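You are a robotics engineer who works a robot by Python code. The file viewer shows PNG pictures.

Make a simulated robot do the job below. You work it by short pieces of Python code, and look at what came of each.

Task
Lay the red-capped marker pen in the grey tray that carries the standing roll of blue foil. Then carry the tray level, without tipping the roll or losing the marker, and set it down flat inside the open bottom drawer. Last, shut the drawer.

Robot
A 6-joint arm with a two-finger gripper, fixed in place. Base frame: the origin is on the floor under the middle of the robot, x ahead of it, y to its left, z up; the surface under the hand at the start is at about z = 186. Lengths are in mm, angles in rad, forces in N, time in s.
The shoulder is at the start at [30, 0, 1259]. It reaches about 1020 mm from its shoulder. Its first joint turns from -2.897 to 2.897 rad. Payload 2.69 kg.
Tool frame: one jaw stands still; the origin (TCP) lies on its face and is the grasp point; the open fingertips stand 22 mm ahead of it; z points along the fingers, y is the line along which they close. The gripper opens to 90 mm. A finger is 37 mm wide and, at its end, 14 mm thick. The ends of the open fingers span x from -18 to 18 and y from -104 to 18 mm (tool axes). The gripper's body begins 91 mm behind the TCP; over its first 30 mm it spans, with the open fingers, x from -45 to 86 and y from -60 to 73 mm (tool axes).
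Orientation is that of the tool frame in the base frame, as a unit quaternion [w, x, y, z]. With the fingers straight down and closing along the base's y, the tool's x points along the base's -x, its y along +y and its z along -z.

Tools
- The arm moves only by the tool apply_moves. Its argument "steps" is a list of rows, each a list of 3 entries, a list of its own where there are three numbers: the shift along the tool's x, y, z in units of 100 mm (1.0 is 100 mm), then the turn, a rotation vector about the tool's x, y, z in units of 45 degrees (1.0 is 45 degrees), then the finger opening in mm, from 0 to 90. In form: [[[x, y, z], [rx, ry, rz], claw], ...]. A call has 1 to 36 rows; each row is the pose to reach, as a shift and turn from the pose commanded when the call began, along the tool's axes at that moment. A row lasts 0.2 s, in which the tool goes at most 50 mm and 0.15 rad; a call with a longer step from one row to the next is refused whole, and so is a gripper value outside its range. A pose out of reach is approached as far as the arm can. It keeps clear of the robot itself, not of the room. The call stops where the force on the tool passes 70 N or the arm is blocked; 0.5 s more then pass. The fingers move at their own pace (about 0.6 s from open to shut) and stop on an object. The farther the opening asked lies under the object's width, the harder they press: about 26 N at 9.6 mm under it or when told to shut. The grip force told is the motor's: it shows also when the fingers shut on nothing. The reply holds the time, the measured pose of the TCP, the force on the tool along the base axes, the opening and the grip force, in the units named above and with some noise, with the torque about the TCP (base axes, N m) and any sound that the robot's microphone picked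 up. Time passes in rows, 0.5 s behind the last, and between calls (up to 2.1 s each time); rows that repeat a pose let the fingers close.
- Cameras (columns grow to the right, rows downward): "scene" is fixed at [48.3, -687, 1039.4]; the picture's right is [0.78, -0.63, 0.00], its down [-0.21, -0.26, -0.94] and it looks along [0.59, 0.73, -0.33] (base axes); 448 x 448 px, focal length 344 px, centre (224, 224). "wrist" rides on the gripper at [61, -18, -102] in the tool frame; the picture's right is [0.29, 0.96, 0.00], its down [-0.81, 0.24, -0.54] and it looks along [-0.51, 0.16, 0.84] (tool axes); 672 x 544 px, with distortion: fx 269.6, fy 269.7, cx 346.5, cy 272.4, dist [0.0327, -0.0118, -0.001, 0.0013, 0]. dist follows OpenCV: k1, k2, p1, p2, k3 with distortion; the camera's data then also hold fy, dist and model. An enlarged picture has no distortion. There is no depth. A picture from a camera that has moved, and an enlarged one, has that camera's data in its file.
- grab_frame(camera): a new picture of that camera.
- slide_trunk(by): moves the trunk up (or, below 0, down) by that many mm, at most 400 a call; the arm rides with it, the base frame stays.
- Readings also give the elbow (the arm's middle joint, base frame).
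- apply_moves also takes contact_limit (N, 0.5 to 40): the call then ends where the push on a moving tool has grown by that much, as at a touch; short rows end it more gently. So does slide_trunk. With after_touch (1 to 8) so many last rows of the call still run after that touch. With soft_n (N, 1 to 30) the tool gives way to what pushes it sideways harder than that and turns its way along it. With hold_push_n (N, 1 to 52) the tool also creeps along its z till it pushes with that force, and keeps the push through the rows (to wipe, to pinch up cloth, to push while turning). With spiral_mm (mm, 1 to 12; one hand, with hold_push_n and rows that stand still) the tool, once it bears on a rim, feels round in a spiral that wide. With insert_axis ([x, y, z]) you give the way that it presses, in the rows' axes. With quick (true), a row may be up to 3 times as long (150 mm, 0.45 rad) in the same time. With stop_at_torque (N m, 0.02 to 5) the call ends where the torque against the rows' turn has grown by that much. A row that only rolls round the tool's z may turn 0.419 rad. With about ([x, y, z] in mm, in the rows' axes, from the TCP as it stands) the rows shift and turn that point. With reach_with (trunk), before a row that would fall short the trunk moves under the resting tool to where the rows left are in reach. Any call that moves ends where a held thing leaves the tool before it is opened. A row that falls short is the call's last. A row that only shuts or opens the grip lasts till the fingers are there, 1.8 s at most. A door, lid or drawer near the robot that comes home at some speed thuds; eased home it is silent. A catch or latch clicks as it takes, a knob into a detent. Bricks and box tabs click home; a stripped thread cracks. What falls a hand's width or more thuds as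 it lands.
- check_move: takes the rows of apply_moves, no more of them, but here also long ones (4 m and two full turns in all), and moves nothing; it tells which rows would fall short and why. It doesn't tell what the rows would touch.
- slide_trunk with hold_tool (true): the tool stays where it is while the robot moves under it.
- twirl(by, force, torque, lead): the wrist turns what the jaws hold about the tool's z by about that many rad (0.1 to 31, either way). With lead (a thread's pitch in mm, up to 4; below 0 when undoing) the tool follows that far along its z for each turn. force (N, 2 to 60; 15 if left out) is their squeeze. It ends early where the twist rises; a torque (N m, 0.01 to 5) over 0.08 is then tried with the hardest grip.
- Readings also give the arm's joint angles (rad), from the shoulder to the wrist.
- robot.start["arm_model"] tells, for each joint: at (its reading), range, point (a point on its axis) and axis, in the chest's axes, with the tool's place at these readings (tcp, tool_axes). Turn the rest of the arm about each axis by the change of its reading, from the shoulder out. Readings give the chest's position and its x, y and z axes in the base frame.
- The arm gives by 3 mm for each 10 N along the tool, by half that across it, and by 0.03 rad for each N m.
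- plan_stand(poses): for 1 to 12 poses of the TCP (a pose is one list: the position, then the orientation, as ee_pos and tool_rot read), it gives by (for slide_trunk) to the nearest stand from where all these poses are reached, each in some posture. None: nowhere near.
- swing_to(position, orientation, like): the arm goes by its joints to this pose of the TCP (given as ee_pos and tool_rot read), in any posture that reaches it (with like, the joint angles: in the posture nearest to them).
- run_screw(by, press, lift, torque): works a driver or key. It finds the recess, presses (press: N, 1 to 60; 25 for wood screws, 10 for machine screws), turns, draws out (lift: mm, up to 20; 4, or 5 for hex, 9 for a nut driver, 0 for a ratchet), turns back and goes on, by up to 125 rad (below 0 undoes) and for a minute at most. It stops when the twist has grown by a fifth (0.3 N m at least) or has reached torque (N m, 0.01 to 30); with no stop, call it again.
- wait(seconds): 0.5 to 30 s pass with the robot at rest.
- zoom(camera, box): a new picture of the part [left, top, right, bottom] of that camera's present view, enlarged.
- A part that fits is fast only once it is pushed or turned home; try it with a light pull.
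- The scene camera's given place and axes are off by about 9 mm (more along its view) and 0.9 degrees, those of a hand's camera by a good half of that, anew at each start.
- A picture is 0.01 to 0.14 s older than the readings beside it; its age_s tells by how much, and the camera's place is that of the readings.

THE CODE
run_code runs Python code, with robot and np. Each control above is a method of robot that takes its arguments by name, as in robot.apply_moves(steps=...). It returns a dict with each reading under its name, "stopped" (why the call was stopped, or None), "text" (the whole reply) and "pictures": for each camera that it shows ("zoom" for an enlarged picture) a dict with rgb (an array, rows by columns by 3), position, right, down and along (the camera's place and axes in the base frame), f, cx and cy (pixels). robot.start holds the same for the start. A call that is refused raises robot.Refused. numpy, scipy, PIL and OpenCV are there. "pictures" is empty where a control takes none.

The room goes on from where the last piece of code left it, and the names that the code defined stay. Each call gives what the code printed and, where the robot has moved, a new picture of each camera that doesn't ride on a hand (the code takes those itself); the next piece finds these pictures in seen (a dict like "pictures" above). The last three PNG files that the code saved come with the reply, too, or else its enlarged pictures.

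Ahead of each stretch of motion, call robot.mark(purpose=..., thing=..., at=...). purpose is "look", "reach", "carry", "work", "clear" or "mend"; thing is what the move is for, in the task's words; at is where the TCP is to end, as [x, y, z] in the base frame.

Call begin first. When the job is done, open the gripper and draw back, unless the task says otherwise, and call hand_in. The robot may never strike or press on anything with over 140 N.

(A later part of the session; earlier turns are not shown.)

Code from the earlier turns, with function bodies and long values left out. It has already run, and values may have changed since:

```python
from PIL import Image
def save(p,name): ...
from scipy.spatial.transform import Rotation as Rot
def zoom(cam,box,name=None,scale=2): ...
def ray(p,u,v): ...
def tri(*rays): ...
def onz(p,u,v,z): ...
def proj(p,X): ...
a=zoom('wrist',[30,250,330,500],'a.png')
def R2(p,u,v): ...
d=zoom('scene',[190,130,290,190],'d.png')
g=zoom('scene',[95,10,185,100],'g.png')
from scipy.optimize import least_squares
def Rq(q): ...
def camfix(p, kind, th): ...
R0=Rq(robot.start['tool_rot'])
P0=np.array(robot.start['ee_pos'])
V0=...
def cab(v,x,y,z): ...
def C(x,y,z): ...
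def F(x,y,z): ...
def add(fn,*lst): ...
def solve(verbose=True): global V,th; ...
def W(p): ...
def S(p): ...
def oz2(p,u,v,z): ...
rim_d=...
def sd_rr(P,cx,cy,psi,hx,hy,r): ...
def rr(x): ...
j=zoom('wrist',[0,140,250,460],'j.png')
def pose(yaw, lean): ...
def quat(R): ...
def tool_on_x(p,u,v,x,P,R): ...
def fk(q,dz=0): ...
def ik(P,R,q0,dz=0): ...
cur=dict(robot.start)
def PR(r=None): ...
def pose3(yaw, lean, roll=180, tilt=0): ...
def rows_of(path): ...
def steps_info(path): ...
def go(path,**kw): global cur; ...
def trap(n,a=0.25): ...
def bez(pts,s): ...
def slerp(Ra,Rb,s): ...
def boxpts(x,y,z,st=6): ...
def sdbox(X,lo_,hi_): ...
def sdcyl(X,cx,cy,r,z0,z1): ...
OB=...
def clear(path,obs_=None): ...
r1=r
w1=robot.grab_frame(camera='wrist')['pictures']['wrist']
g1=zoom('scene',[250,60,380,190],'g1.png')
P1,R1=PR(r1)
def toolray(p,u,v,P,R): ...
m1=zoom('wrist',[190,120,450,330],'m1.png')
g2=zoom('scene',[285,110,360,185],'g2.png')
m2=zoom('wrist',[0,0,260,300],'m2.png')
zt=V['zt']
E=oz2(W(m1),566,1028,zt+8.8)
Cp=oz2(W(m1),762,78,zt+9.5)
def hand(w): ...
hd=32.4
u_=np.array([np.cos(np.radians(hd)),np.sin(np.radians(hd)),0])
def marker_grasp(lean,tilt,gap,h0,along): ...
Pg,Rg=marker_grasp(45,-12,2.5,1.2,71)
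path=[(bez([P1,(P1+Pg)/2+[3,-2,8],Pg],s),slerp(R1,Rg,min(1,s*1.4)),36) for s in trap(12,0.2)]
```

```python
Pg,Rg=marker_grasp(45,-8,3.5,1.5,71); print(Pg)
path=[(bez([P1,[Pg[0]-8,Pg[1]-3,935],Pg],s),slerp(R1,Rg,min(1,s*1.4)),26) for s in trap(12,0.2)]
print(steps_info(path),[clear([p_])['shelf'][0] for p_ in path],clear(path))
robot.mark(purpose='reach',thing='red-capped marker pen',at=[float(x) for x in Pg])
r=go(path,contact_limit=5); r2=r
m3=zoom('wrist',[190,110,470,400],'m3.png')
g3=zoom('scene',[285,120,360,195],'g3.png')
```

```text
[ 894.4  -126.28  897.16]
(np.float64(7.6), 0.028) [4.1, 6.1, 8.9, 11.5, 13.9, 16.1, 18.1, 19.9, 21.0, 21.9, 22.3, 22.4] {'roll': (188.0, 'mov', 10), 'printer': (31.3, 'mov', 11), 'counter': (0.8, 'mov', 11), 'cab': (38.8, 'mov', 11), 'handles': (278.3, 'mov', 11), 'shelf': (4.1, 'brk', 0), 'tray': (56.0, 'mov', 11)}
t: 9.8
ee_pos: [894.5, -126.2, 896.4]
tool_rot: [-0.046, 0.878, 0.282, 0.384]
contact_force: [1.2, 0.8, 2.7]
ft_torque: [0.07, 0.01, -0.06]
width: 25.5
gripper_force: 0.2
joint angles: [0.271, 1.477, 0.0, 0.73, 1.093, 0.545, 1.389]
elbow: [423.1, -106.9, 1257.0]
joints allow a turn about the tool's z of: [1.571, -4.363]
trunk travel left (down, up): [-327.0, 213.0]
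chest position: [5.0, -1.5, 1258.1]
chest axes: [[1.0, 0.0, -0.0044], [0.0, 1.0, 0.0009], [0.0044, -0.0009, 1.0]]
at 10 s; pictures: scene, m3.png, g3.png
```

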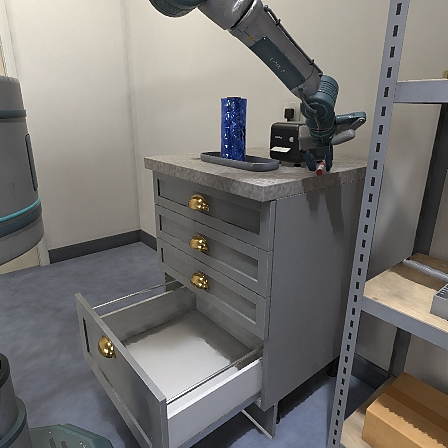

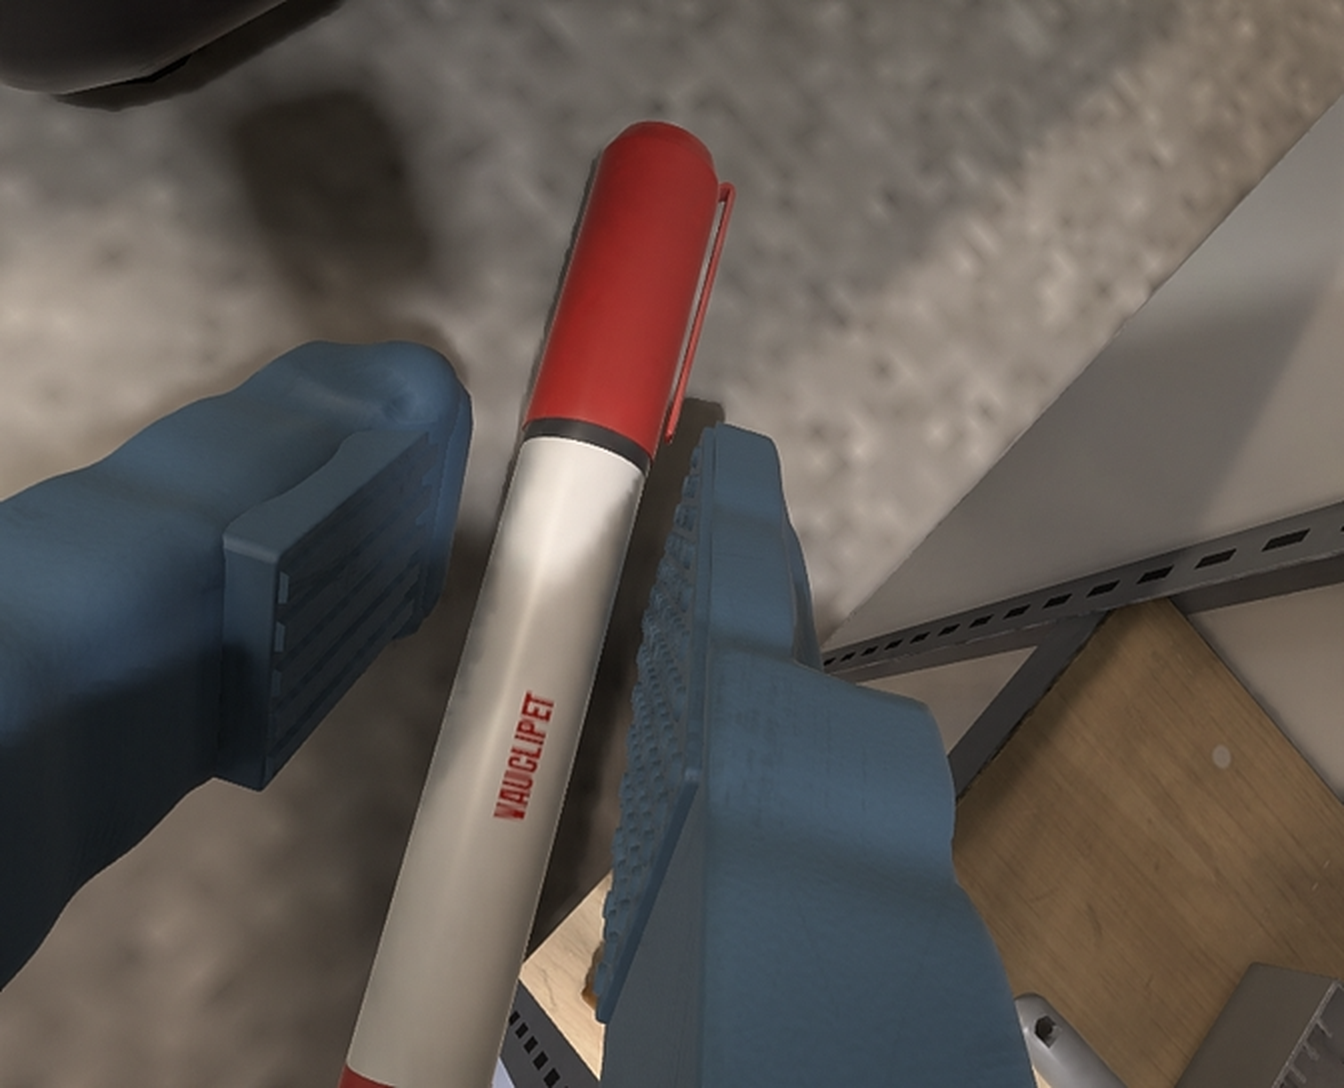

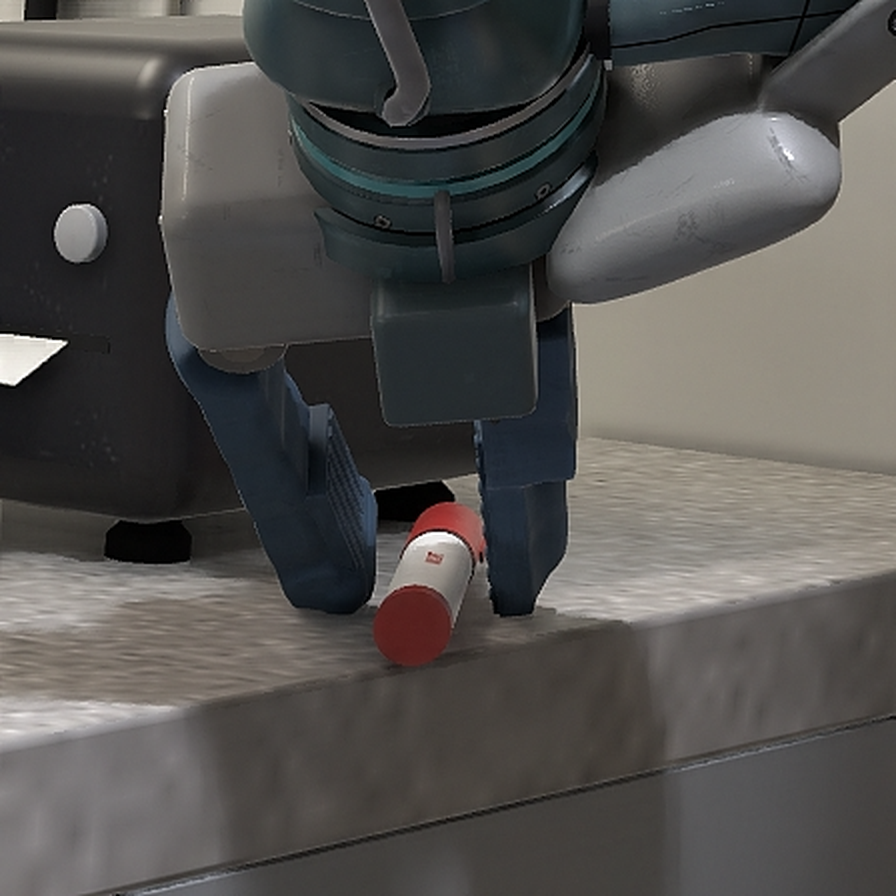

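```python
P2,R2_=PR(r2); n_=np.array([-u_[1],u_[0],0])
Pc=P2+n_*3.5+[0,0,0.6]
path=[(Pc,R2_,26),(Pc,R2_,9),(Pc,R2_,9),(Pc,R2_,9)]
r=go(path); r3=r
m4=zoom('wrist',[190,110,470,400],'m4.png')
g4=zoom('scene',[285,120,360,195],'g4.png')
```

```text
t: 10.8
ee_pos: [891.1, -123.6, 897.6]
tool_rot: [-0.046, 0.878, 0.281, 0.384]
contact_force: [0.1, -1.9, 2.4]
mean force: [0.87, -1.35, 2.43]
ft_torque: [-0.06, -0.02, -0.02]
width: 15.2
gripper_force: 16.8
joint angles: [0.269, 1.466, 0.0, 0.756, 1.115, 0.532, 1.367]
elbow: [422.2, -106.2, 1262.5]
joints allow a turn about the tool's z of: [1.571, -4.363]
trunk travel left (down, up): [-327.0, 213.0]
chest position: [4.8, -1.8, 1258.1]
chest axes: [[1.0, 0.0, -0.0042], [0.0, 1.0, 0.0012], [0.0042, -0.0012, 1.0]]
at 11 s; pictures: scene, m4.png, g4.png
```

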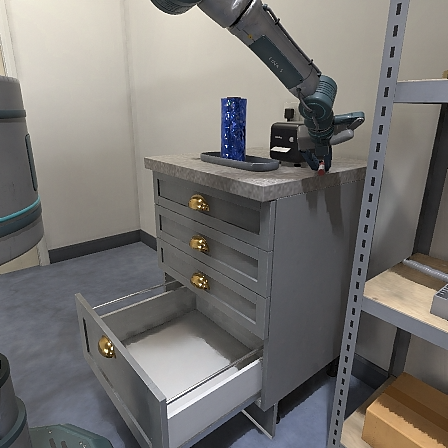

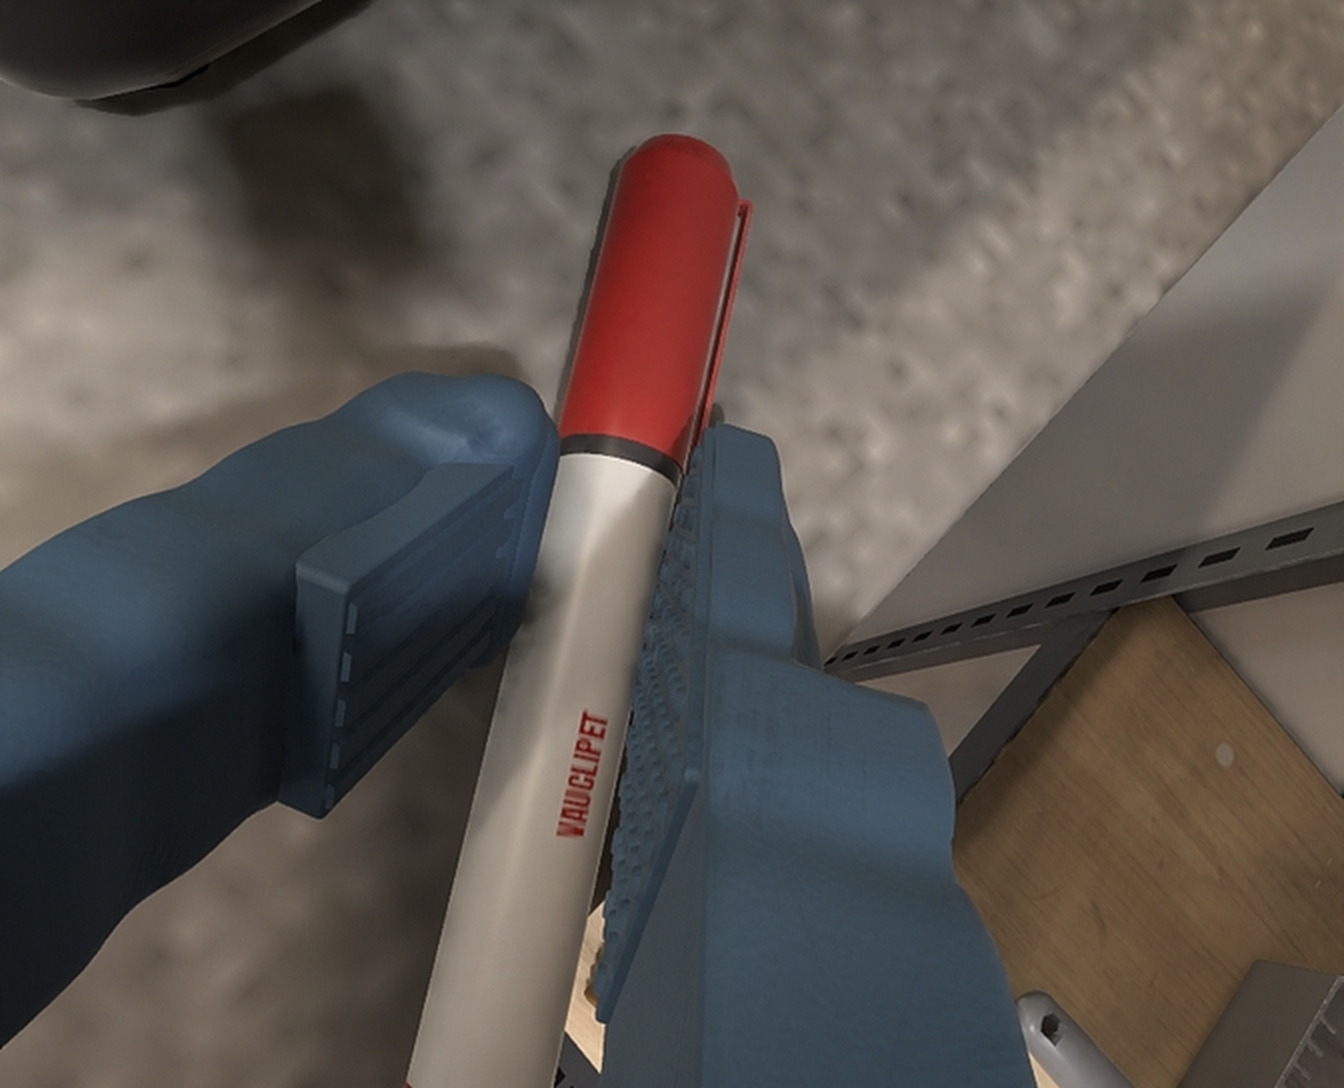

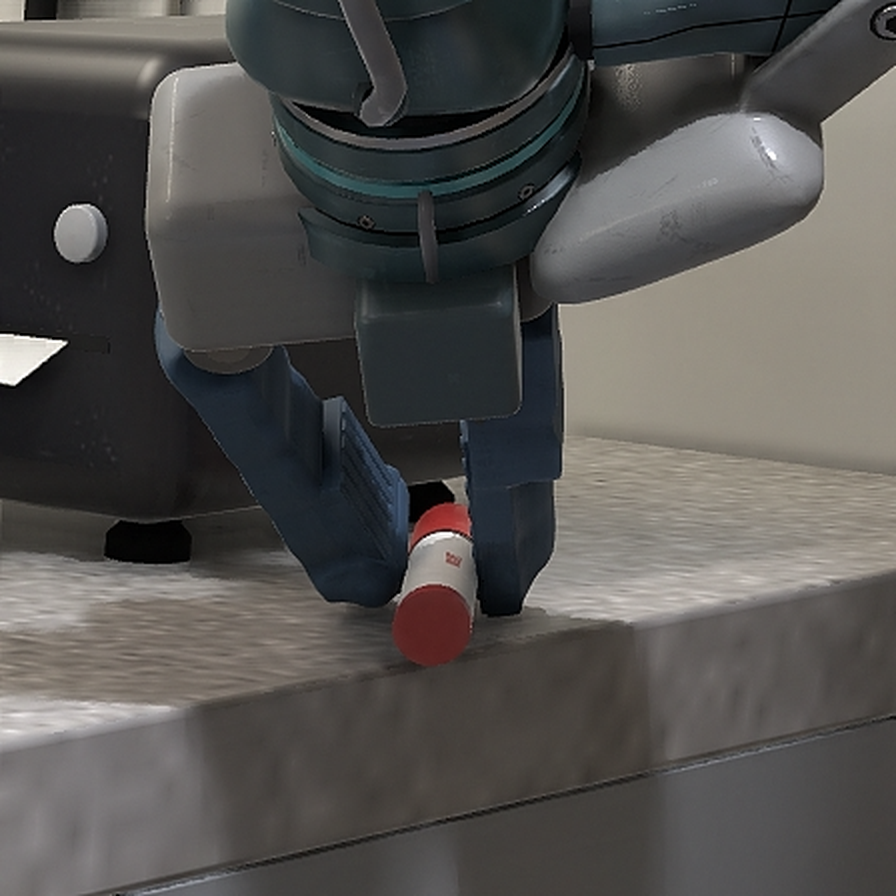

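```python
P3,R3=PR(r3)
rim_m2=[(0,132),(200,320),(380,490),(422,545),(450,605),(457,665),(446,720),(410,780),(358,838),(250,925),(140,1003),(70,1032),(0,1043)]
rim_a2=[(345,205),(356,175),(398,152),(450,152),(520,165),(700,208),(840,241),(1000,273),(1170,307),(1215,326),(1252,360),(1242,472),(1200,506),(1150,519),(1000,495),(690,436),(500,398),(440,374),(384,326),(358,275)]
def rr(x):
    A=np.array([oz2(W(a),u,v,x[6]) for u,v in rim_a2]); D=np.array([oz2(S(d),u,v,x[6]) for u,v in rim_d]); M=np.array([oz2(W(m2),u,v,x[6]) for u,v in rim_m2])
    return np.r_[sd_rr(A,*x[:6]),sd_rr(D,*x[:6])/5,sd_rr(M,*x[:6])]
s=least_squares(rr,[770,110,0,50,130,35,892]); TR=s.x; print(s.x,np.degrees(s.x[2]),s.fun)
Cp=oz2(W(m4),680,146,zt+9.5); J=oz2(W(m4),620,464,zt+9); B=oz2(W(m4),484,1088,zt+8.8)
um=(Cp-B)/np.linalg.norm(Cp-B); print(Cp,J,B,np.degrees(np.arctan2(um[1],um[0])))
cap_t=R3.T@(Cp-P3); tail_t=R3.T@(Cp-138.4*um-P3); print(cap_t,tail_t)
hdm=np.degrees(np.arctan2(um[1],um[0]))
Rp=Rot.from_euler('z',62-hdm,degrees=True).as_matrix()@R3
cen=np.array([782,44,zt+3+9]); Pp=cen-Rp@((cap_t+tail_t)/2); print(Pp,Pp+Rp@cap_t,Pp+Rp@tail_t)
def wall(X):
    dd=np.abs(sd_rr(X,*TR[:6])+1.5)-1.5; q=np.c_[dd,X[:,2]-TR[6]-0.5]; return np.linalg.norm(np.maximum(q,0),axis=1)+np.minimum(q.max(1),0)
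OB['tray']=wall; OB['roll']=lambda X:sdcyl(X,777,139,39,870,1073)
Pa=Pp+[0,0,42]
path=[(bez([P3,P3+[0,0,60],[830,-70,965],[Pa[0],Pa[1]-10,960],Pa],s),slerp(R3,Rp,np.clip((s-0.15)/0.8,0,1)),9) for s in trap(18,0.25)]
print(steps_info(path),clear(path),clear([(Pp,Rp,25)]))
mk=np.linspace(tail_t,cap_t,30)
for on in ('printer','roll','tray'): print(on,[round(float(OB[on](p+mk@r_.T).min())) for p,r_,w in path+[(Pp,Rp,9)]])
print(robot.check_move(steps=rows_of(path+[(Pp,Rp,9)]))['text'])
```

```text
[776.34 118.29   0.    55.2  149.86  41.01 894.4 ] 0.2373523613682275 [ 0.09  0.89  1.18  0.54  1.06 -0.55 -1.66 -0.52  0.74  0.17  0.26  0.31
 -1.57 -0.49 -0.19 -0.4  -1.48 -2.33 -2.59 -0.41 -0.13 -1.8  -1.99 -1.09
 -0.59 -0.67 -0.19 -0.63  0.16  0.63  0.69  0.44  1.    1.86  1.43  0.02
  1.24  0.97  0.65  0.58  1.12  1.3   1.1   0.18  0.33  0.16 -0.11  0.02
 -0.43]
[949.99 -79.58 878.83] [ 908.88 -109.01  878.33] [ 841.78 -154.24  878.13] 34.60542631024655
[39.24 -8.26 64.42] [-59.6   -2.78 -32.3 ]
[782.45  38.92 900.47] [814.49 105.1  881.7 ] [749.51 -17.1  880.97]
(np.float64(21.3), 0.044) {'roll': (28.7, 'mov', 17), 'printer': (8.6, 'fix', 8), 'counter': (2.7, 'fix', 0), 'cab': (40.7, 'fix', 0), 'handles': (164.2, 'mov', 17), 'shelf': (24.8, 'brk', 0), 'tray': (35.7, 'fix', 10)} {'roll': (24.3, 'mov', 0), 'printer': (57.7, 'brk', 0), 'counter': (4.4, 'mov', 0), 'cab': (42.4, 'mov', 0), 'handles': (125.9, 'mov', 0), 'shelf': (171.5, 'brk', 0), 'tray': (7.3, 'mov', 0)}
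printer [35, 34, 33, 29, 20, 7, -9, -26, -13, 2, 15, 28, 39, 48, 54, 56, 56, 56, 56]
roll [239, 239, 237, 232, 219, 202, 182, 159, 135, 111, 87, 64, 44, 27, 16, 12, 12, 12, 12]
tray [123, 122, 121, 115, 107, 95, 81, 66, 53, 45, 43, 42, 39, 36, 33, 30, 29, 29, 8]
every row is in reach
at 11 s; pictures: scene
```

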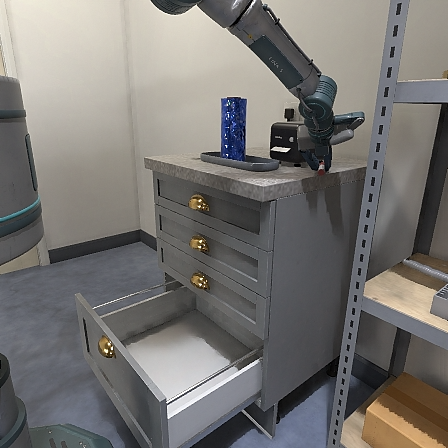

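```python
OB['paper']=lambda X:sdbox(X,[853,-17,912],[875,53,930])
Pa=Pp+[-3,-8,38]
path=[(bez([P3,P3+[-5,6,55],[790,-125,945],[745,-90,950],[Pa[0]-15,Pa[1]-30,950],Pa],s),slerp(R3,Rp,np.clip((s-0.25)/0.7,0,1)),9) for s in trap(18,0.25)]
cl=clear(path); print(steps_info(path),cl)
mins={}
for on in ('printer','paper','roll','tray'):
    L=[round(float(OB[on](p+mk@r_.T).min())) for p,r_,w in path]; mins[on]=min(L); print(on,L)
if min(mins.values())>17 and cl['shelf'][0]>15:
    robot.mark(purpose='carry',thing='red-capped marker pen',at=[float(x) for x in Pp])
    r=go(path); r4=r
    w4=robot.grab_frame(camera='wrist')['pictures']['wrist']
    Image.fromarray(w4['rgb']).resize((1344,1088),Image.LANCZOS).save('w4.png')
    g5=zoom('scene',[195,85,305,195],'g5.png')
```

```text
(np.float64(20.3), 0.051) {'roll': (37.1, 'mov', 17), 'printer': (34.6, 'mov', 0), 'counter': (2.8, 'fix', 0), 'cab': (40.8, 'fix', 0), 'handles': (162.5, 'mov', 17), 'shelf': (24.9, 'brk', 0), 'tray': (25.9, 'fix', 11), 'paper': (50.4, 'fix', 17)}
printer [34, 34, 33, 32, 30, 25, 16, 13, 30, 44, 54, 61, 64, 64, 63, 60, 59, 59]
paper [99, 97, 92, 83, 72, 58, 44, 32, 22, 27, 37, 44, 47, 49, 55, 57, 57, 57]
roll [239, 238, 235, 228, 217, 203, 185, 166, 146, 125, 103, 80, 58, 38, 23, 17, 15, 15]
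tray [122, 122, 118, 112, 102, 90, 74, 57, 42, 34, 34, 33, 32, 30, 27, 25, 24, 24]
at 11 s; pictures: none, as the robot has not moved
```

```python
Pa=Pp+[-4,-12,36]
path=[(bez([P3,P3+[-10,0,55],[770,-150,945],[735,-95,950],[Pa[0]-15,Pa[1]-30,950],Pa],s),slerp(R3,Rp,np.clip((s-0.3)/0.65,0,1)),9) for s in trap(18,0.25)]
cl=clear(path); print(steps_info(path),cl)
mins={}
for on in ('printer','paper','roll','tray'):
    L=[round(float(OB[on](p+mk@r_.T).min())) for p,r_,w in path]; mins[on]=min(L); print(on,L)
if min(mins.values())>17 and cl['shelf'][0]>15:
    robot.mark(purpose='carry',thing='red-capped marker pen',at=[float(x) for x in Pp])
    r=go(path); r4=r
    w4=robot.grab_frame(camera='wrist')['pictures']['wrist']
    Image.fromarray(w4['rgb']).resize((1344,1088),Image.LANCZOS).save('w4.png')
    g5=zoom('scene',[195,85,305,195],'g5.png')
```

```text
(np.float64(21.8), 0.054) {'roll': (41.2, 'mov', 17), 'printer': (34.7, 'mov', 0), 'counter': (2.8, 'fix', 0), 'cab': (40.8, 'fix', 0), 'handles': (162.0, 'mov', 17), 'shelf': (22.5, 'brk', 3), 'tray': (25.2, 'fix', 12), 'paper': (51.2, 'fix', 17)}
printer [35, 35, 35, 37, 38, 36, 29, 28, 39, 52, 61, 66, 67, 66, 64, 61, 60, 60]
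paper [99, 97, 92, 85, 75, 66, 57, 46, 37, 37, 44, 49, 50, 50, 55, 56, 56, 56]
roll [239, 238, 236, 230, 220, 209, 193, 175, 155, 133, 110, 86, 63, 41, 26, 20, 18, 18]
tray [123, 122, 119, 114, 105, 94, 78, 60, 44, 34, 34, 33, 31, 29, 26, 23, 22, 22]
t: 15.4
ee_pos: [779.3, 28.6, 933.8]
tool_rot: [-0.135, 0.786, 0.48, 0.365]
contact_force: [-0.2, 0.6, 0.3]
ft_torque: [-0.04, 0.0, 0.0]
width: 15.2
gripper_force: 16.7
joint angles: [0.164, 1.176, 0.0, 1.318, 1.346, 0.7, 0.764]
elbow: [415.5, -64.5, 1380.5]
joints allow a turn about the tool's z of: [2.094, -3.665]
trunk travel left (down, up): [-327.0, 213.0]
chest position: [5.1, -0.7, 1258.4]
chest axes: [[1.0, 0.0, -0.0042], [0.0, 1.0, 0.0005], [0.0042, -0.0005, 1.0]]
at 15 s; pictures: scene, w4.png, g5.png
```

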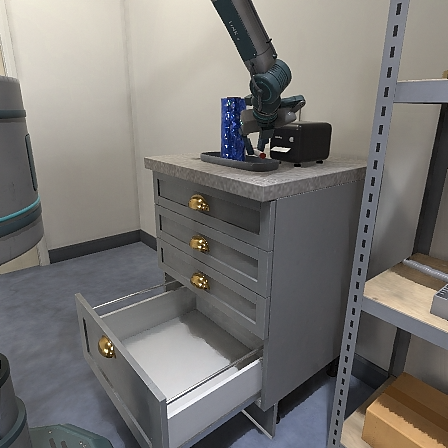

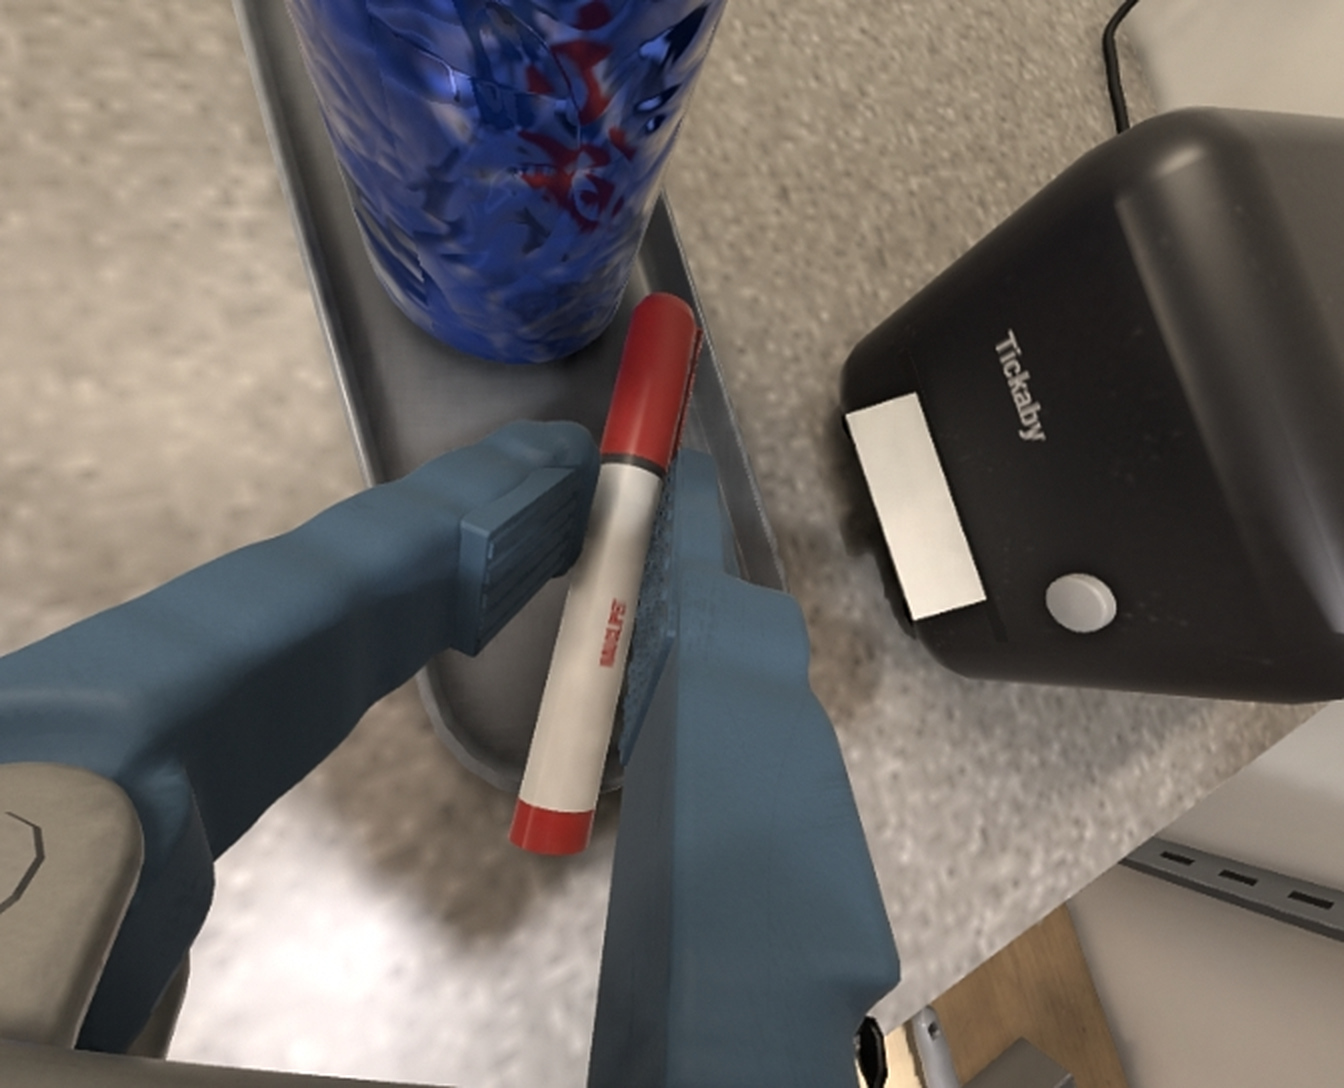

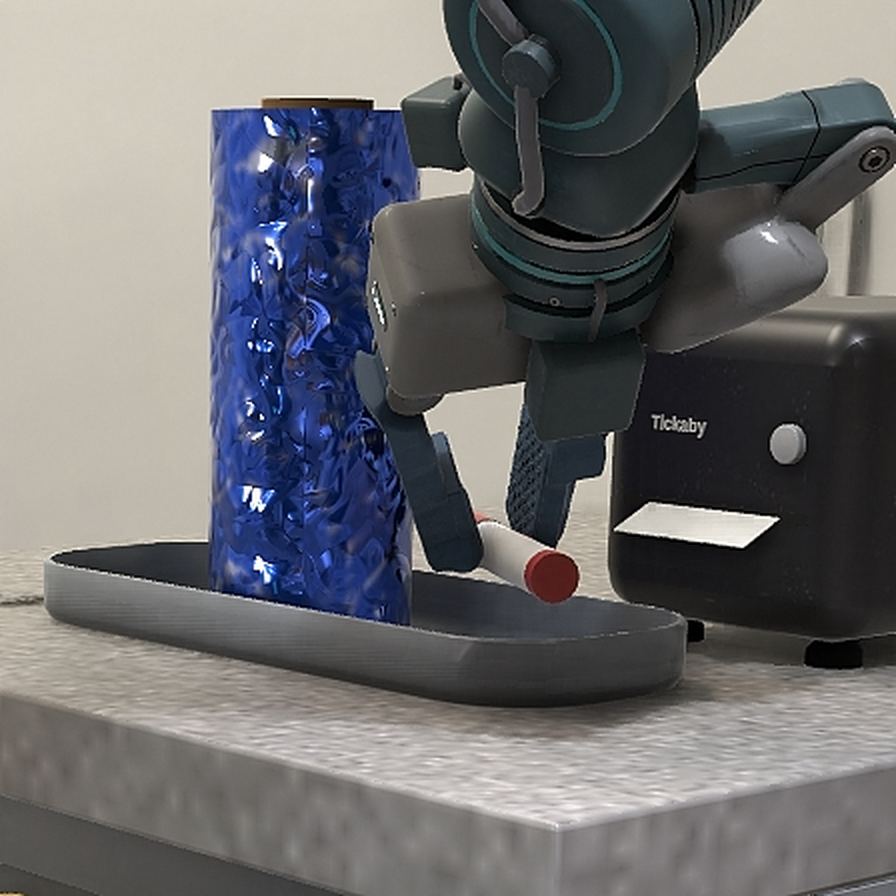

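```python
P4,R4=PR(r4)
print('paper',[ (proj(W(w4),[V[x],V[y],V['pz']])*2) for x,y in (('p1x','p1y'),('p2x','p2y'))],'obs (846,415),(914,620)')
print('tail',tri(R2(W(w4),548,842),R2(S(g5),553,576)),'expected',P4+R4@tail_t)
print('cap',oz2(W(w4),668,301,(P4+R4@cap_t)[2]),'expected',P4+R4@cap_t)
rim_4=[(234,0),(285,215),(330,375),(367,487),(418,672),(432,722),(452,760),(480,784),(515,794),(664,190),(720,385),(780,548)]
for z in (892,894,896): print(z,np.array([oz2(W(w4),u,v,z)[:2] for u,v in rim_4]).T)
foot=[(385,287),(410,320),(450,348),(490,360),(530,363),(570,354),(600,333),(620,305)]
for z in (872,876):
    Fp=np.array([oz2(W(w4),u,v,z)[:2] for u,v in foot]); s=least_squares(lambda x:np.hypot(*(Fp-x[:2]).T)-x[2],[777,139,39]); print(z,s.x,s.fun)
```

```text
paper [array([844.65, 417.91]), array([913.66, 625.03])] obs (846,415),(914,620)
tail (array([742.54, -27.62, 917.18]), [0.604050341159081, 0.6040503411590102]) expected [746.34 -27.29 913.99]
cap [810.77  94.15 915.37] expected [811.57  94.76 915.37]
892 [[723.54 722.15 722.36 723.73 724.   724.18 726.33 731.02 738.22 833.56
  831.87 835.01]
 [203.96 140.42  95.54  64.58  15.18   2.18  -8.4  -16.49 -22.15 147.27
   76.9   18.92]]
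894 [[723.8  722.43 722.64 723.99 724.26 724.43 726.55 731.18 738.29 832.41
  830.74 833.84]
 [201.55 138.83  94.52  63.96  15.2    2.36  -8.08 -16.07 -21.66 145.6
   76.12  18.89]]
896 [[724.06 722.7  722.91 724.24 724.51 724.68 726.77 731.34 738.36 831.26
  829.61 832.67]
 [199.15 137.24  93.51  63.34  15.21   2.55  -7.76 -15.65 -21.16 143.92
   75.35  18.86]]
872 [779.45 143.14  41.16] [-0.49  0.29  0.58 -0.08 -0.2  -0.17 -0.33  0.4 ]
876 [778.63 140.26  40.23] [-0.48  0.28  0.57 -0.08 -0.19 -0.17 -0.32  0.39]
at 15 s; pictures: none, as the robot has not moved
```

```python
Pp=P4+[5.5,10,-36]
path=[(bez([P4,P4+[5.5,10,-8],P4+[5.5,10,-16],Pp],s),R4,9) for s in trap(11,0.3)]
r=go(path,contact_limit=2.5); r5=r
w5=robot.grab_frame(camera='wrist')['pictures']['wrist']
Image.fromarray(w5['rgb']).resize((1344,1088),Image.LANCZOS).save('w5.png')
g6=zoom('scene',[195,85,305,195],'g6.png')
```

```text
t: 18.3
ee_pos: [784.3, 35.6, 901.1]
tool_rot: [-0.136, 0.786, 0.481, 0.364]
contact_force: [-1.0, -0.4, 1.2]
ft_torque: [0.03, 0.02, 0.02]
width: 15.2
gripper_force: 16.7
joint angles: [0.148, 1.255, 0.0, 1.251, 1.37, 0.689, 0.749]
elbow: [420.5, -61.6, 1348.5]
joints allow a turn about the tool's z of: [2.269, -3.665]
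trunk travel left (down, up): [-327.0, 213.0]
chest position: [4.7, -0.7, 1258.5]
chest axes: [[1.0, 0.0, -0.0039], [0.0, 1.0, 0.0005], [0.0039, -0.0005, 1.0]]
stopped in row 11: the force on the tool changed by as much as was asked; the commanded pose now lies on the row's line, as far along as the tool got
at 18 s; pictures: scene, w5.png, g6.png
```

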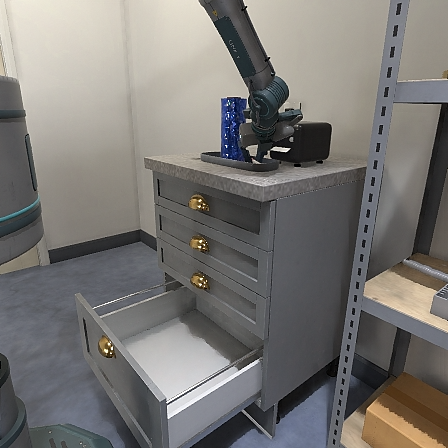

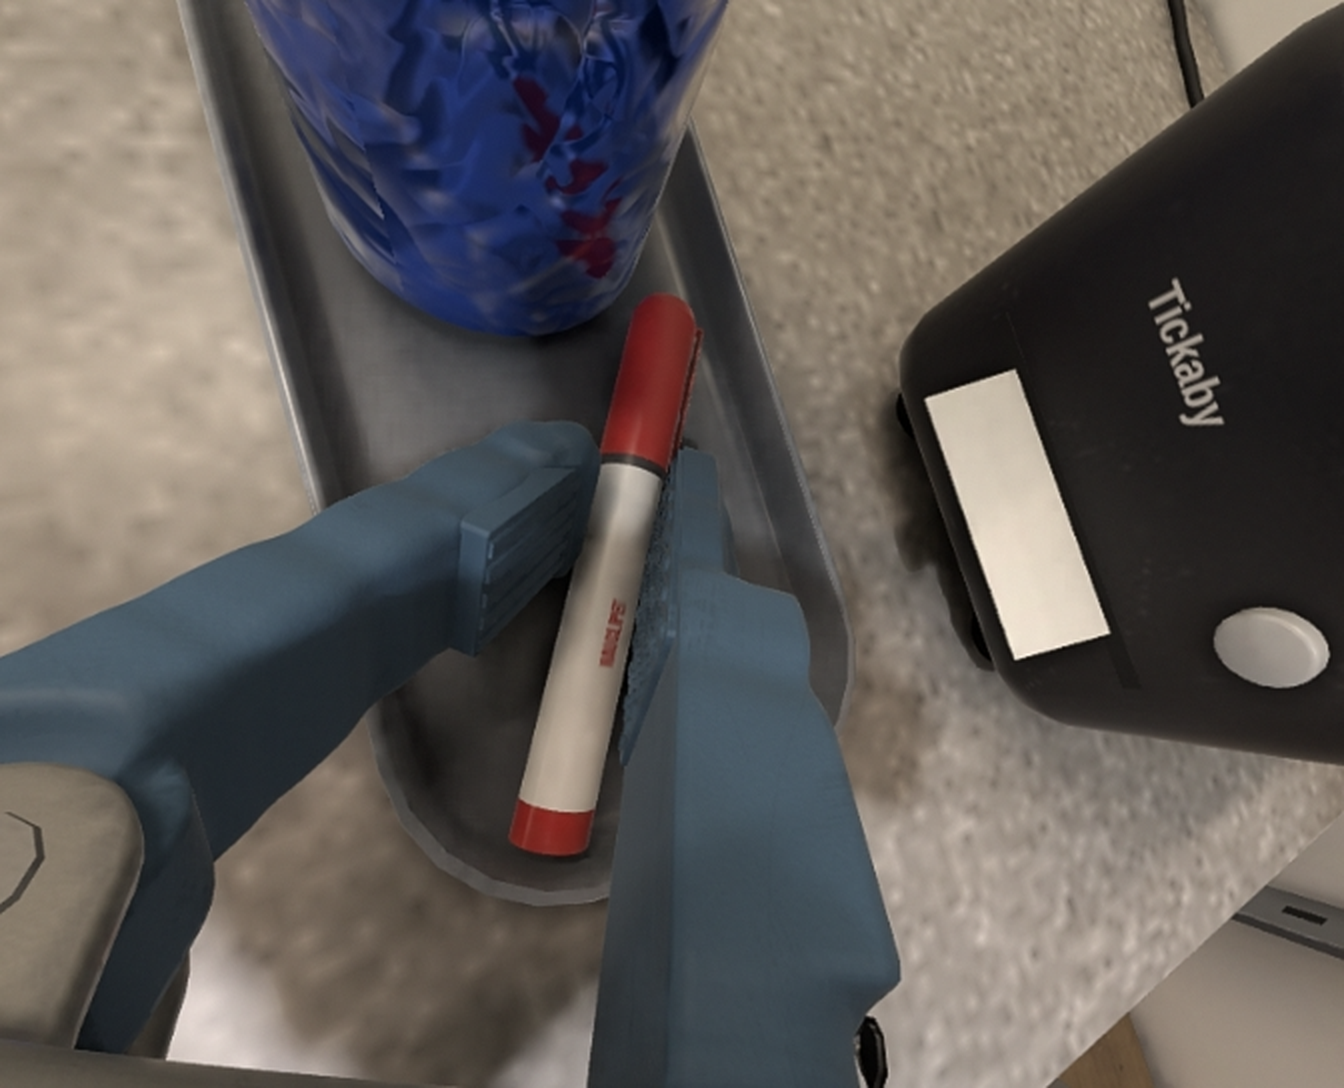

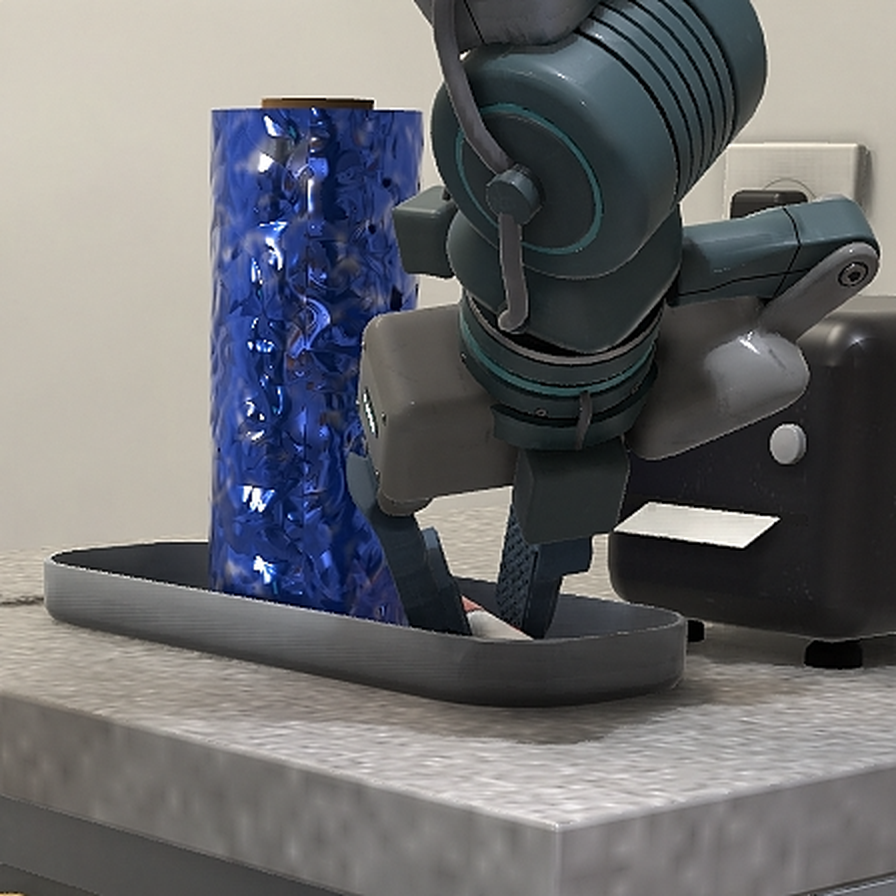

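```python
views=[(j,P0,R0),(m1,P1,R1),(m3,P2,R2_),(m4,P3,R3)]
tracks=[[(176,298),(4,652),(223,537),(297,562)],[(270,312),(85,675),(277,556),(348,592)],[(327,561),(74,1008),(261,790),(321,818)],[(312,162),(272,505),(428,430),(512,466)],[None,(226,470),(397,405),(484,440)],[(222,182),(160,515),(345,434),(430,465)]]
def jawT(X,ang,piv):
    c_=np.array([0,piv[0],piv[1]]); return c_+Rot.from_euler('x',-ang).apply(X-c_)
def rj(x):
    piv=x[:2]; angs=np.r_[x[2:5],0]; pts=x[5:].reshape(-1,3); r=[]
    for X,tr in zip(pts,tracks):
        for (p,P,R),ang,uv in zip(views,angs,tr):
            if uv is None: continue
            o,dd=toolray(W(p),*uv,P,R); r+=list(np.cross(jawT(X,ang,piv)-o,dd))
    r.append(3*(pts[1,0]+pts[2,0]))
    return np.array(r)
x0=np.r_[-45,-87,-0.75,-0.2,-0.1,np.ravel([tool_on_x(W(m4),*tr[3],xx,P3,R3) for tr,xx in zip(tracks,[14,14,-14,14,16,14])])]
s=least_squares(rj,x0); piv=s.x[:2]; angs=np.r_[s.x[2:5],0]; print(piv,np.degrees(angs),s.x[5:].reshape(-1,3),np.abs(s.fun).max())
# bulb silhouette (opening 15.2), on planes
sil=[(412,372),(450,376),(490,375),(520,382),(545,403),(559,430),(557,460),(545,530),(528,600),(518,632),(495,660),(475,667)]
for x in (16,13,0,-13): print(x,np.array([tool_on_x(W(m4),*uv,x,P3,R3)[1:] for uv in sil]).T)
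sil=[(312,578),(330,600),(352,603),(372,608),(392,598),(405,570),(409,530),(408,495)]
for x in (-16,-13): print('scene',x,np.array([tool_on_x(S(g4),*uv,x,P3,R3)[1:] for uv in sil]).T)
print([tool_on_x(S(g4),*uv,-15.6,P3,R3) for uv in [(482,613),(520,613)]])
```

```text
[-48.74 -94.11] [-43.2  -11.67  -7.86   0.  ] [[ 14.23 -29.2  -30.58]
 [ 14.1  -24.55 -32.39]
 [-14.1  -24.97 -30.33]
 [ 10.75 -17.32   4.03]
 [  8.62 -21.76  12.95]
 [ 12.14 -24.71  -4.09]] 1.3117169559874853
16 [[-30.56 -26.74 -22.87 -19.38 -15.74 -13.17 -12.28 -11.18 -10.7  -10.67
  -11.65 -12.85]
 [ 10.15  11.96  15.49  15.91  11.81   5.5   -2.03 -17.08 -29.14 -33.9
  -38.11 -39.49]]
13 [[-32.04 -27.98 -23.86 -20.15 -16.27 -13.54 -12.6  -11.43 -10.91 -10.89
  -11.93 -13.2 ]
 [ 17.2   19.14  22.88  23.33  18.97  12.26   4.25 -11.76 -24.59 -29.65
  -34.13 -35.6 ]]
0 [[-38.47 -33.34 -28.16 -23.49 -18.61 -15.17 -13.98 -12.5  -11.85 -11.82
  -13.13 -14.74]
 [ 47.77  50.21  54.92  55.49  50.    41.55  31.46  11.29  -4.86 -11.24
  -16.88 -18.73]]
-13 [[-44.89 -38.71 -32.46 -26.83 -20.94 -16.8  -15.36 -13.58 -12.8  -12.76
  -14.34 -16.28]
 [ 78.34  81.28  86.97  87.65  81.03  70.84  58.67  34.35  14.86   7.18
    0.37  -1.87]]
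scene -16 [[-34.93 -31.57 -26.56 -22.09 -17.14 -13.31 -11.25 -10.49]
 [  3.71  13.11  14.98  17.6   14.11   3.26 -12.29 -25.68]]
scene -13 [[-35.38 -32.   -26.97 -22.48 -17.5  -13.65 -11.58 -10.82]
 [  7.79  17.24  19.11  21.75  18.24   7.34  -8.29 -21.75]]
[array([-15.6 ,   3.14,  23.36]), array([-15.6 ,  11.86,  24.44])]
at 18 s; pictures: none, as the robot has not moved
```

```python
P5,R5=PR(r5)
robot.mark(purpose='clear',thing='red-capped marker pen',at=[780,28,945])
ny=R5[:,1].copy(); ny[2]=0
path=[(P5,R5,24),(P5+ny*1+[0,0,0.8],R5,24)]
r=go(path); r6=r
w6=robot.grab_frame(camera='wrist')['pictures']['wrist']
Image.fromarray(w6['rgb']).resize((1344,1088),Image.LANCZOS).save('w6.png')
P6,R6=PR(r6)
def hand(w):
    return dict(fix=np.r_[boxpts((-16,16),(0,11),(-25,22),3),boxpts((-18,18),(0,22),(-91,-25))],
      mov=np.r_[boxpts((-16,16),(-w-20,-w),(-10,14),4),boxpts((-18,18),(min(-w-14,-62),-min(w,30)),(-91,-30))],
      body=np.r_[boxpts((-26,26),(-64,25),(-140,-88),8),boxpts((-50,-20),(-14,16),(-145,-91),8)],cam=boxpts((30,88),(-42,8),(-135,-91),8),
      link=boxpts((-36,36),(-36,36),(-280,-140),15),brk=np.r_[boxpts((-22,22),(20,78),(-135,-95),8),boxpts((-18,18),(20,103),(-180,-130),8)])
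Ppre=np.array([718,70,926.]); Rpin=pose3(90,4,0)
N=34; sp=trap(N,0.08); sr=np.r_[np.zeros(2),trap(N-2,0.12)]
Rerr=pose3(59.8,45,180,-8).T@R6
from scipy.interpolate import PchipInterpolator as PC
pc=PC([0,0.1,0.25,0.55,0.8,1],np.array([P6,P6+[-2,-4,36],[768,18,958],[728,18,962],[713,48,950],Ppre]))
path=[(pc(s),pose3(59.8+30.2*t,45-41*t,180-180*t,-8*(1-t))@slerp(Rerr,np.eye(3),t),24 if s<0.4 else 16) for s,t in zip(sp,sr)]
print(steps_info(path),clear(path[3:]),[clear([p_])['roll'][0] for p_ in path])
q=np.array(cur['joint angles'])
for p,r_,w in path[::3]+[path[-1]]:
    q,er=ik(p,r_,q); print(q,round(er,1))
print(robot.check_move(steps=rows_of(path+[(np.array([722,72,891.]),Rpin,16)]))['text'])
```

```text
t: 19.0
ee_pos: [784.8, 35.4, 901.2]
tool_rot: [-0.136, 0.787, 0.48, 0.363]
contact_force: [-0.1, 0.1, 0.0]
ft_torque: [-0.01, -0.02, 0.03]
width: 23.9
gripper_force: 0.1
joint angles: [0.148, 1.255, 0.0, 1.25, 1.365, 0.689, 0.756]
elbow: [420.5, -61.6, 1348.5]
joints allow a turn about the tool's z of: [2.094, -3.665]
trunk travel left (down, up): [-327.0, 213.0]
chest position: [4.9, -0.7, 1258.4]
chest axes: [[1.0, 0.0, -0.0041], [0.0, 1.0, 0.0005], [0.0041, -0.0005, 1.0]]
(np.float64(12.4), 0.132) {'roll': (9.6, 'link', 30), 'printer': (62.8, 'brk', 0), 'counter': (33.9, 'fix', 30), 'cab': (71.9, 'fix', 30), 'handles': (119.9, 'fix', 30), 'shelf': (158.2, 'link', 4), 'tray': (8.7, 'fix', 30), 'paper': (46.8, 'fix', 0)} [27.0, 27.6, 29.0, 32.0, 37.3, 45.6, 52.3, 55.1, 56.5, 55.5, 55.2, 55.8, 57.3, 59.7, 62.9, 62.3, 62.3, 59.3, 55.6, 53.2, 52.7, 54.6, 58.7, 55.9, 47.8, 41.6, 37.7, 32.3, 25.0, 19.4, 15.9, 13.9, 10.3, 9.6]
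[0.15 1.27 0.   1.23 1.34 0.69 0.78] 0.0
[0.15 1.2  0.   1.27 1.3  0.7  0.78] 0.0
[0.16 1.16 0.   1.26 1.13 0.71 0.61] 0.0
[0.15 1.13 0.   1.27 0.97 0.72 0.37] 0.0
[0.14 1.1  0.   1.28 0.84 0.73 0.11] 0.0
[ 0.12  1.08  0.    1.3   0.72  0.73 -0.16] 0.0
[ 0.1   1.07  0.    1.3   0.6   0.74 -0.42] 0.0
[ 0.07  1.06  0.    1.3   0.48  0.75 -0.68] 0.0
[ 0.02  1.07  0.    1.29  0.36  0.76 -0.93] 0.0
[-0.02  1.09  0.    1.25  0.24  0.78 -1.19] 0.0
[-0.06  1.13  0.    1.19  0.13  0.81 -1.46] 0.0
[-0.08  1.15  0.    1.16  0.09  0.83 -1.56] 0.0
[-0.08  1.15  0.    1.16  0.09  0.83 -1.56] 0.0
would fall short: row 29, 30, 31, 32, 33, 34, 35 (row 29: joint 6 at its end (1 is at the shoulder); short by 2.0 mm and 1.414 rad; another posture of the arm reaches the last pose; with reach_with the robot looks for a place from which the rows are in reach)
at 19 s; pictures: scene, w6.png
```

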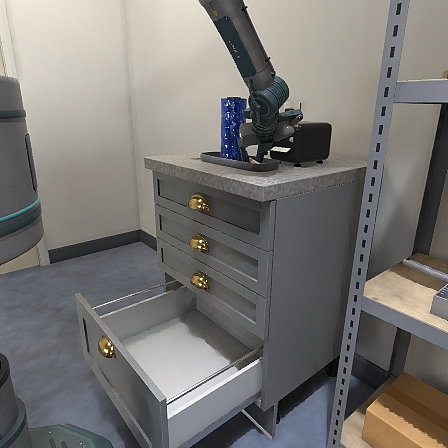

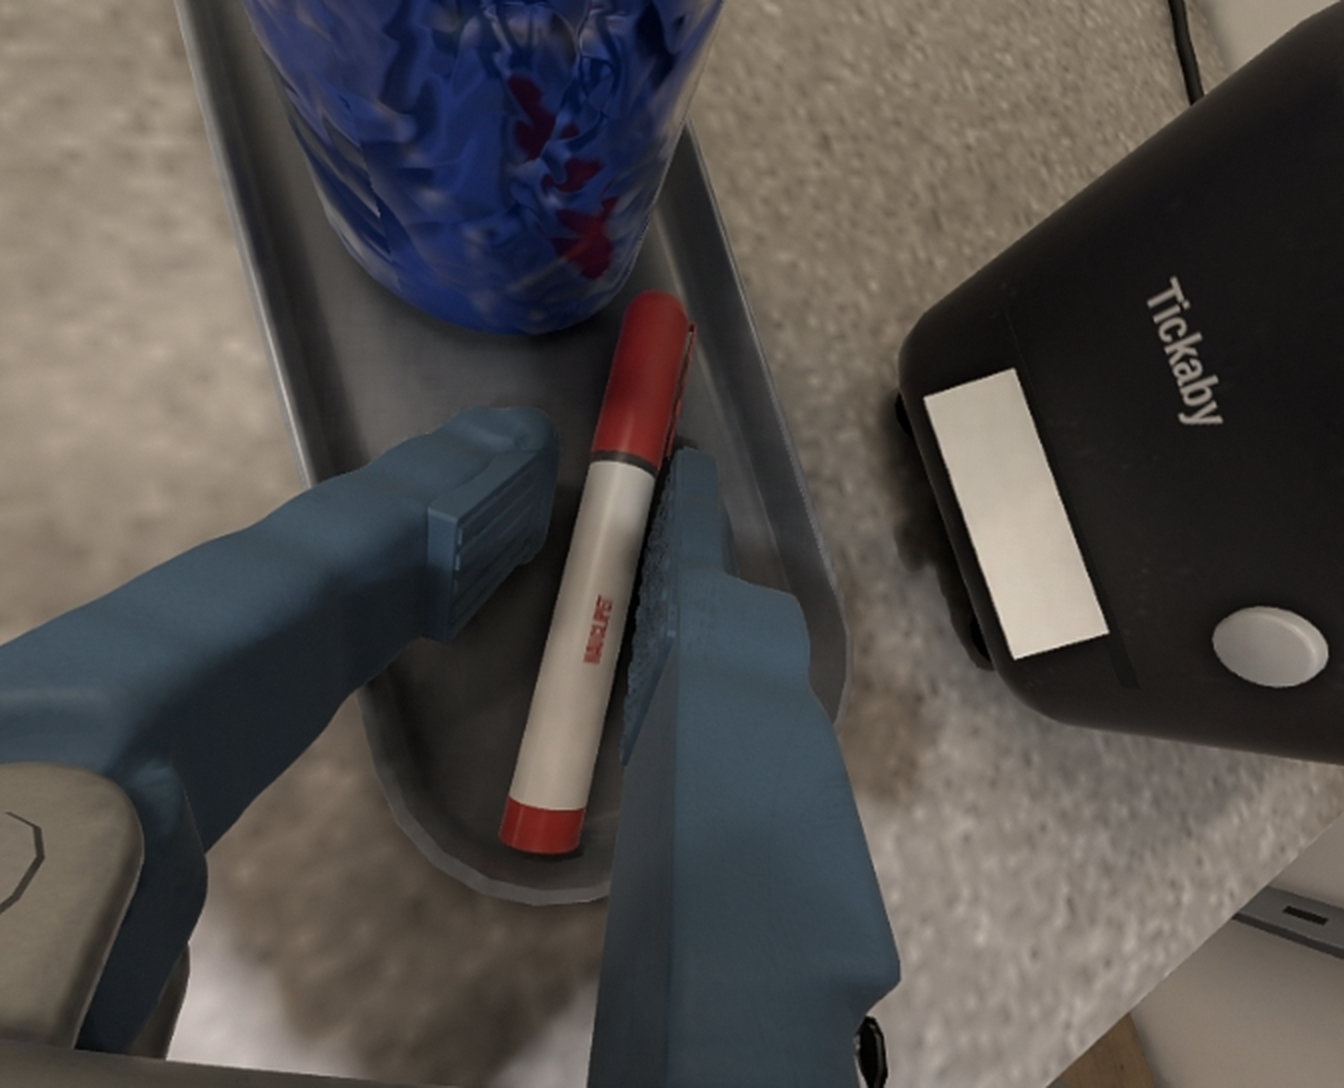

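```python
def rows_of(path):
    P,R=PR(); rows=[]; prev=np.zeros(3)
    for p,r,w in path:
        rv=Rot.from_matrix(R.T@r).as_rotvec(); n=np.linalg.norm(rv)
        if n>1:
            alt=rv*(n-2*np.pi)/n
            if np.linalg.norm(alt-prev)<np.linalg.norm(rv-prev): rv=alt
        prev=rv
        rows.append([[float(x) for x in R.T@(np.array(p)-P)/100],[float(x) for x in rv/(np.pi/4)],float(w)])
    return rows
Ppre=np.array([717,66,926.])
N=32; sp=trap(N,0.08); sr=np.r_[np.zeros(2),trap(N-2,0.12)]
pc=PC([0,0.1,0.25,0.55,0.8,1],np.array([P6,P6+[1,-4,36],[768,18,958],[728,18,962],[713,46,950],Ppre]))
path=[(pc(s),pose3(59.8+30.2*t,45-41*t,180-180*t,-8*(1-t))@slerp(Rerr,np.eye(3),t),24 if s<0.4 else 16) for s,t in zip(sp,sr)]
chk=robot.check_move(steps=rows_of(path+[(np.array([722,72,891.]),Rpin,16)]))['text']; print(chk,steps_info(path),clear(path[3:]))
if chk.startswith('every row'):
    robot.mark(purpose='reach',thing='grey tray',at=[722,72,892])
    r=go(path); r7=r
    w7=robot.grab_frame(camera='wrist')['pictures']['wrist']
    Image.fromarray(w7['rgb']).resize((1344,1088),Image.LANCZOS).save('w7.png')
    g7=zoom('scene',[175,70,295,190],'g7.png')
```

```text
every row is in reach (np.float64(13.1), 0.141) {'roll': (13.6, 'link', 28), 'printer': (61.3, 'brk', 0), 'counter': (33.9, 'fix', 28), 'cab': (71.9, 'fix', 28), 'handles': (119.7, 'fix', 28), 'shelf': (157.5, 'link', 3), 'tray': (9.2, 'fix', 28), 'paper': (44.5, 'fix', 0)}
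t: 26.4
ee_pos: [716.2, 66.1, 924.5]
tool_rot: [0.025, -0.707, 0.707, 0.023]
contact_force: [0.1, -0.2, 0.1]
ft_torque: [-0.01, -0.01, -0.04]
width: 15.8
gripper_force: 0.2
joint angles: [-0.073, 1.134, 0.0, 1.196, 0.093, 0.806, -1.562]
elbow: [411.8, 27.3, 1396.5]
joints allow a turn about the tool's z of: [4.538, -1.396]
trunk travel left (down, up): [-327.0, 213.0]
chest position: [5.8, 0.6, 1258.3]
chest axes: [[1.0, 0.0, -0.0042], [0.0, 1.0, -0.0003], [0.0042, 0.0003, 1.0]]
at 26 s; pictures: scene, w7.png, g7.png
```

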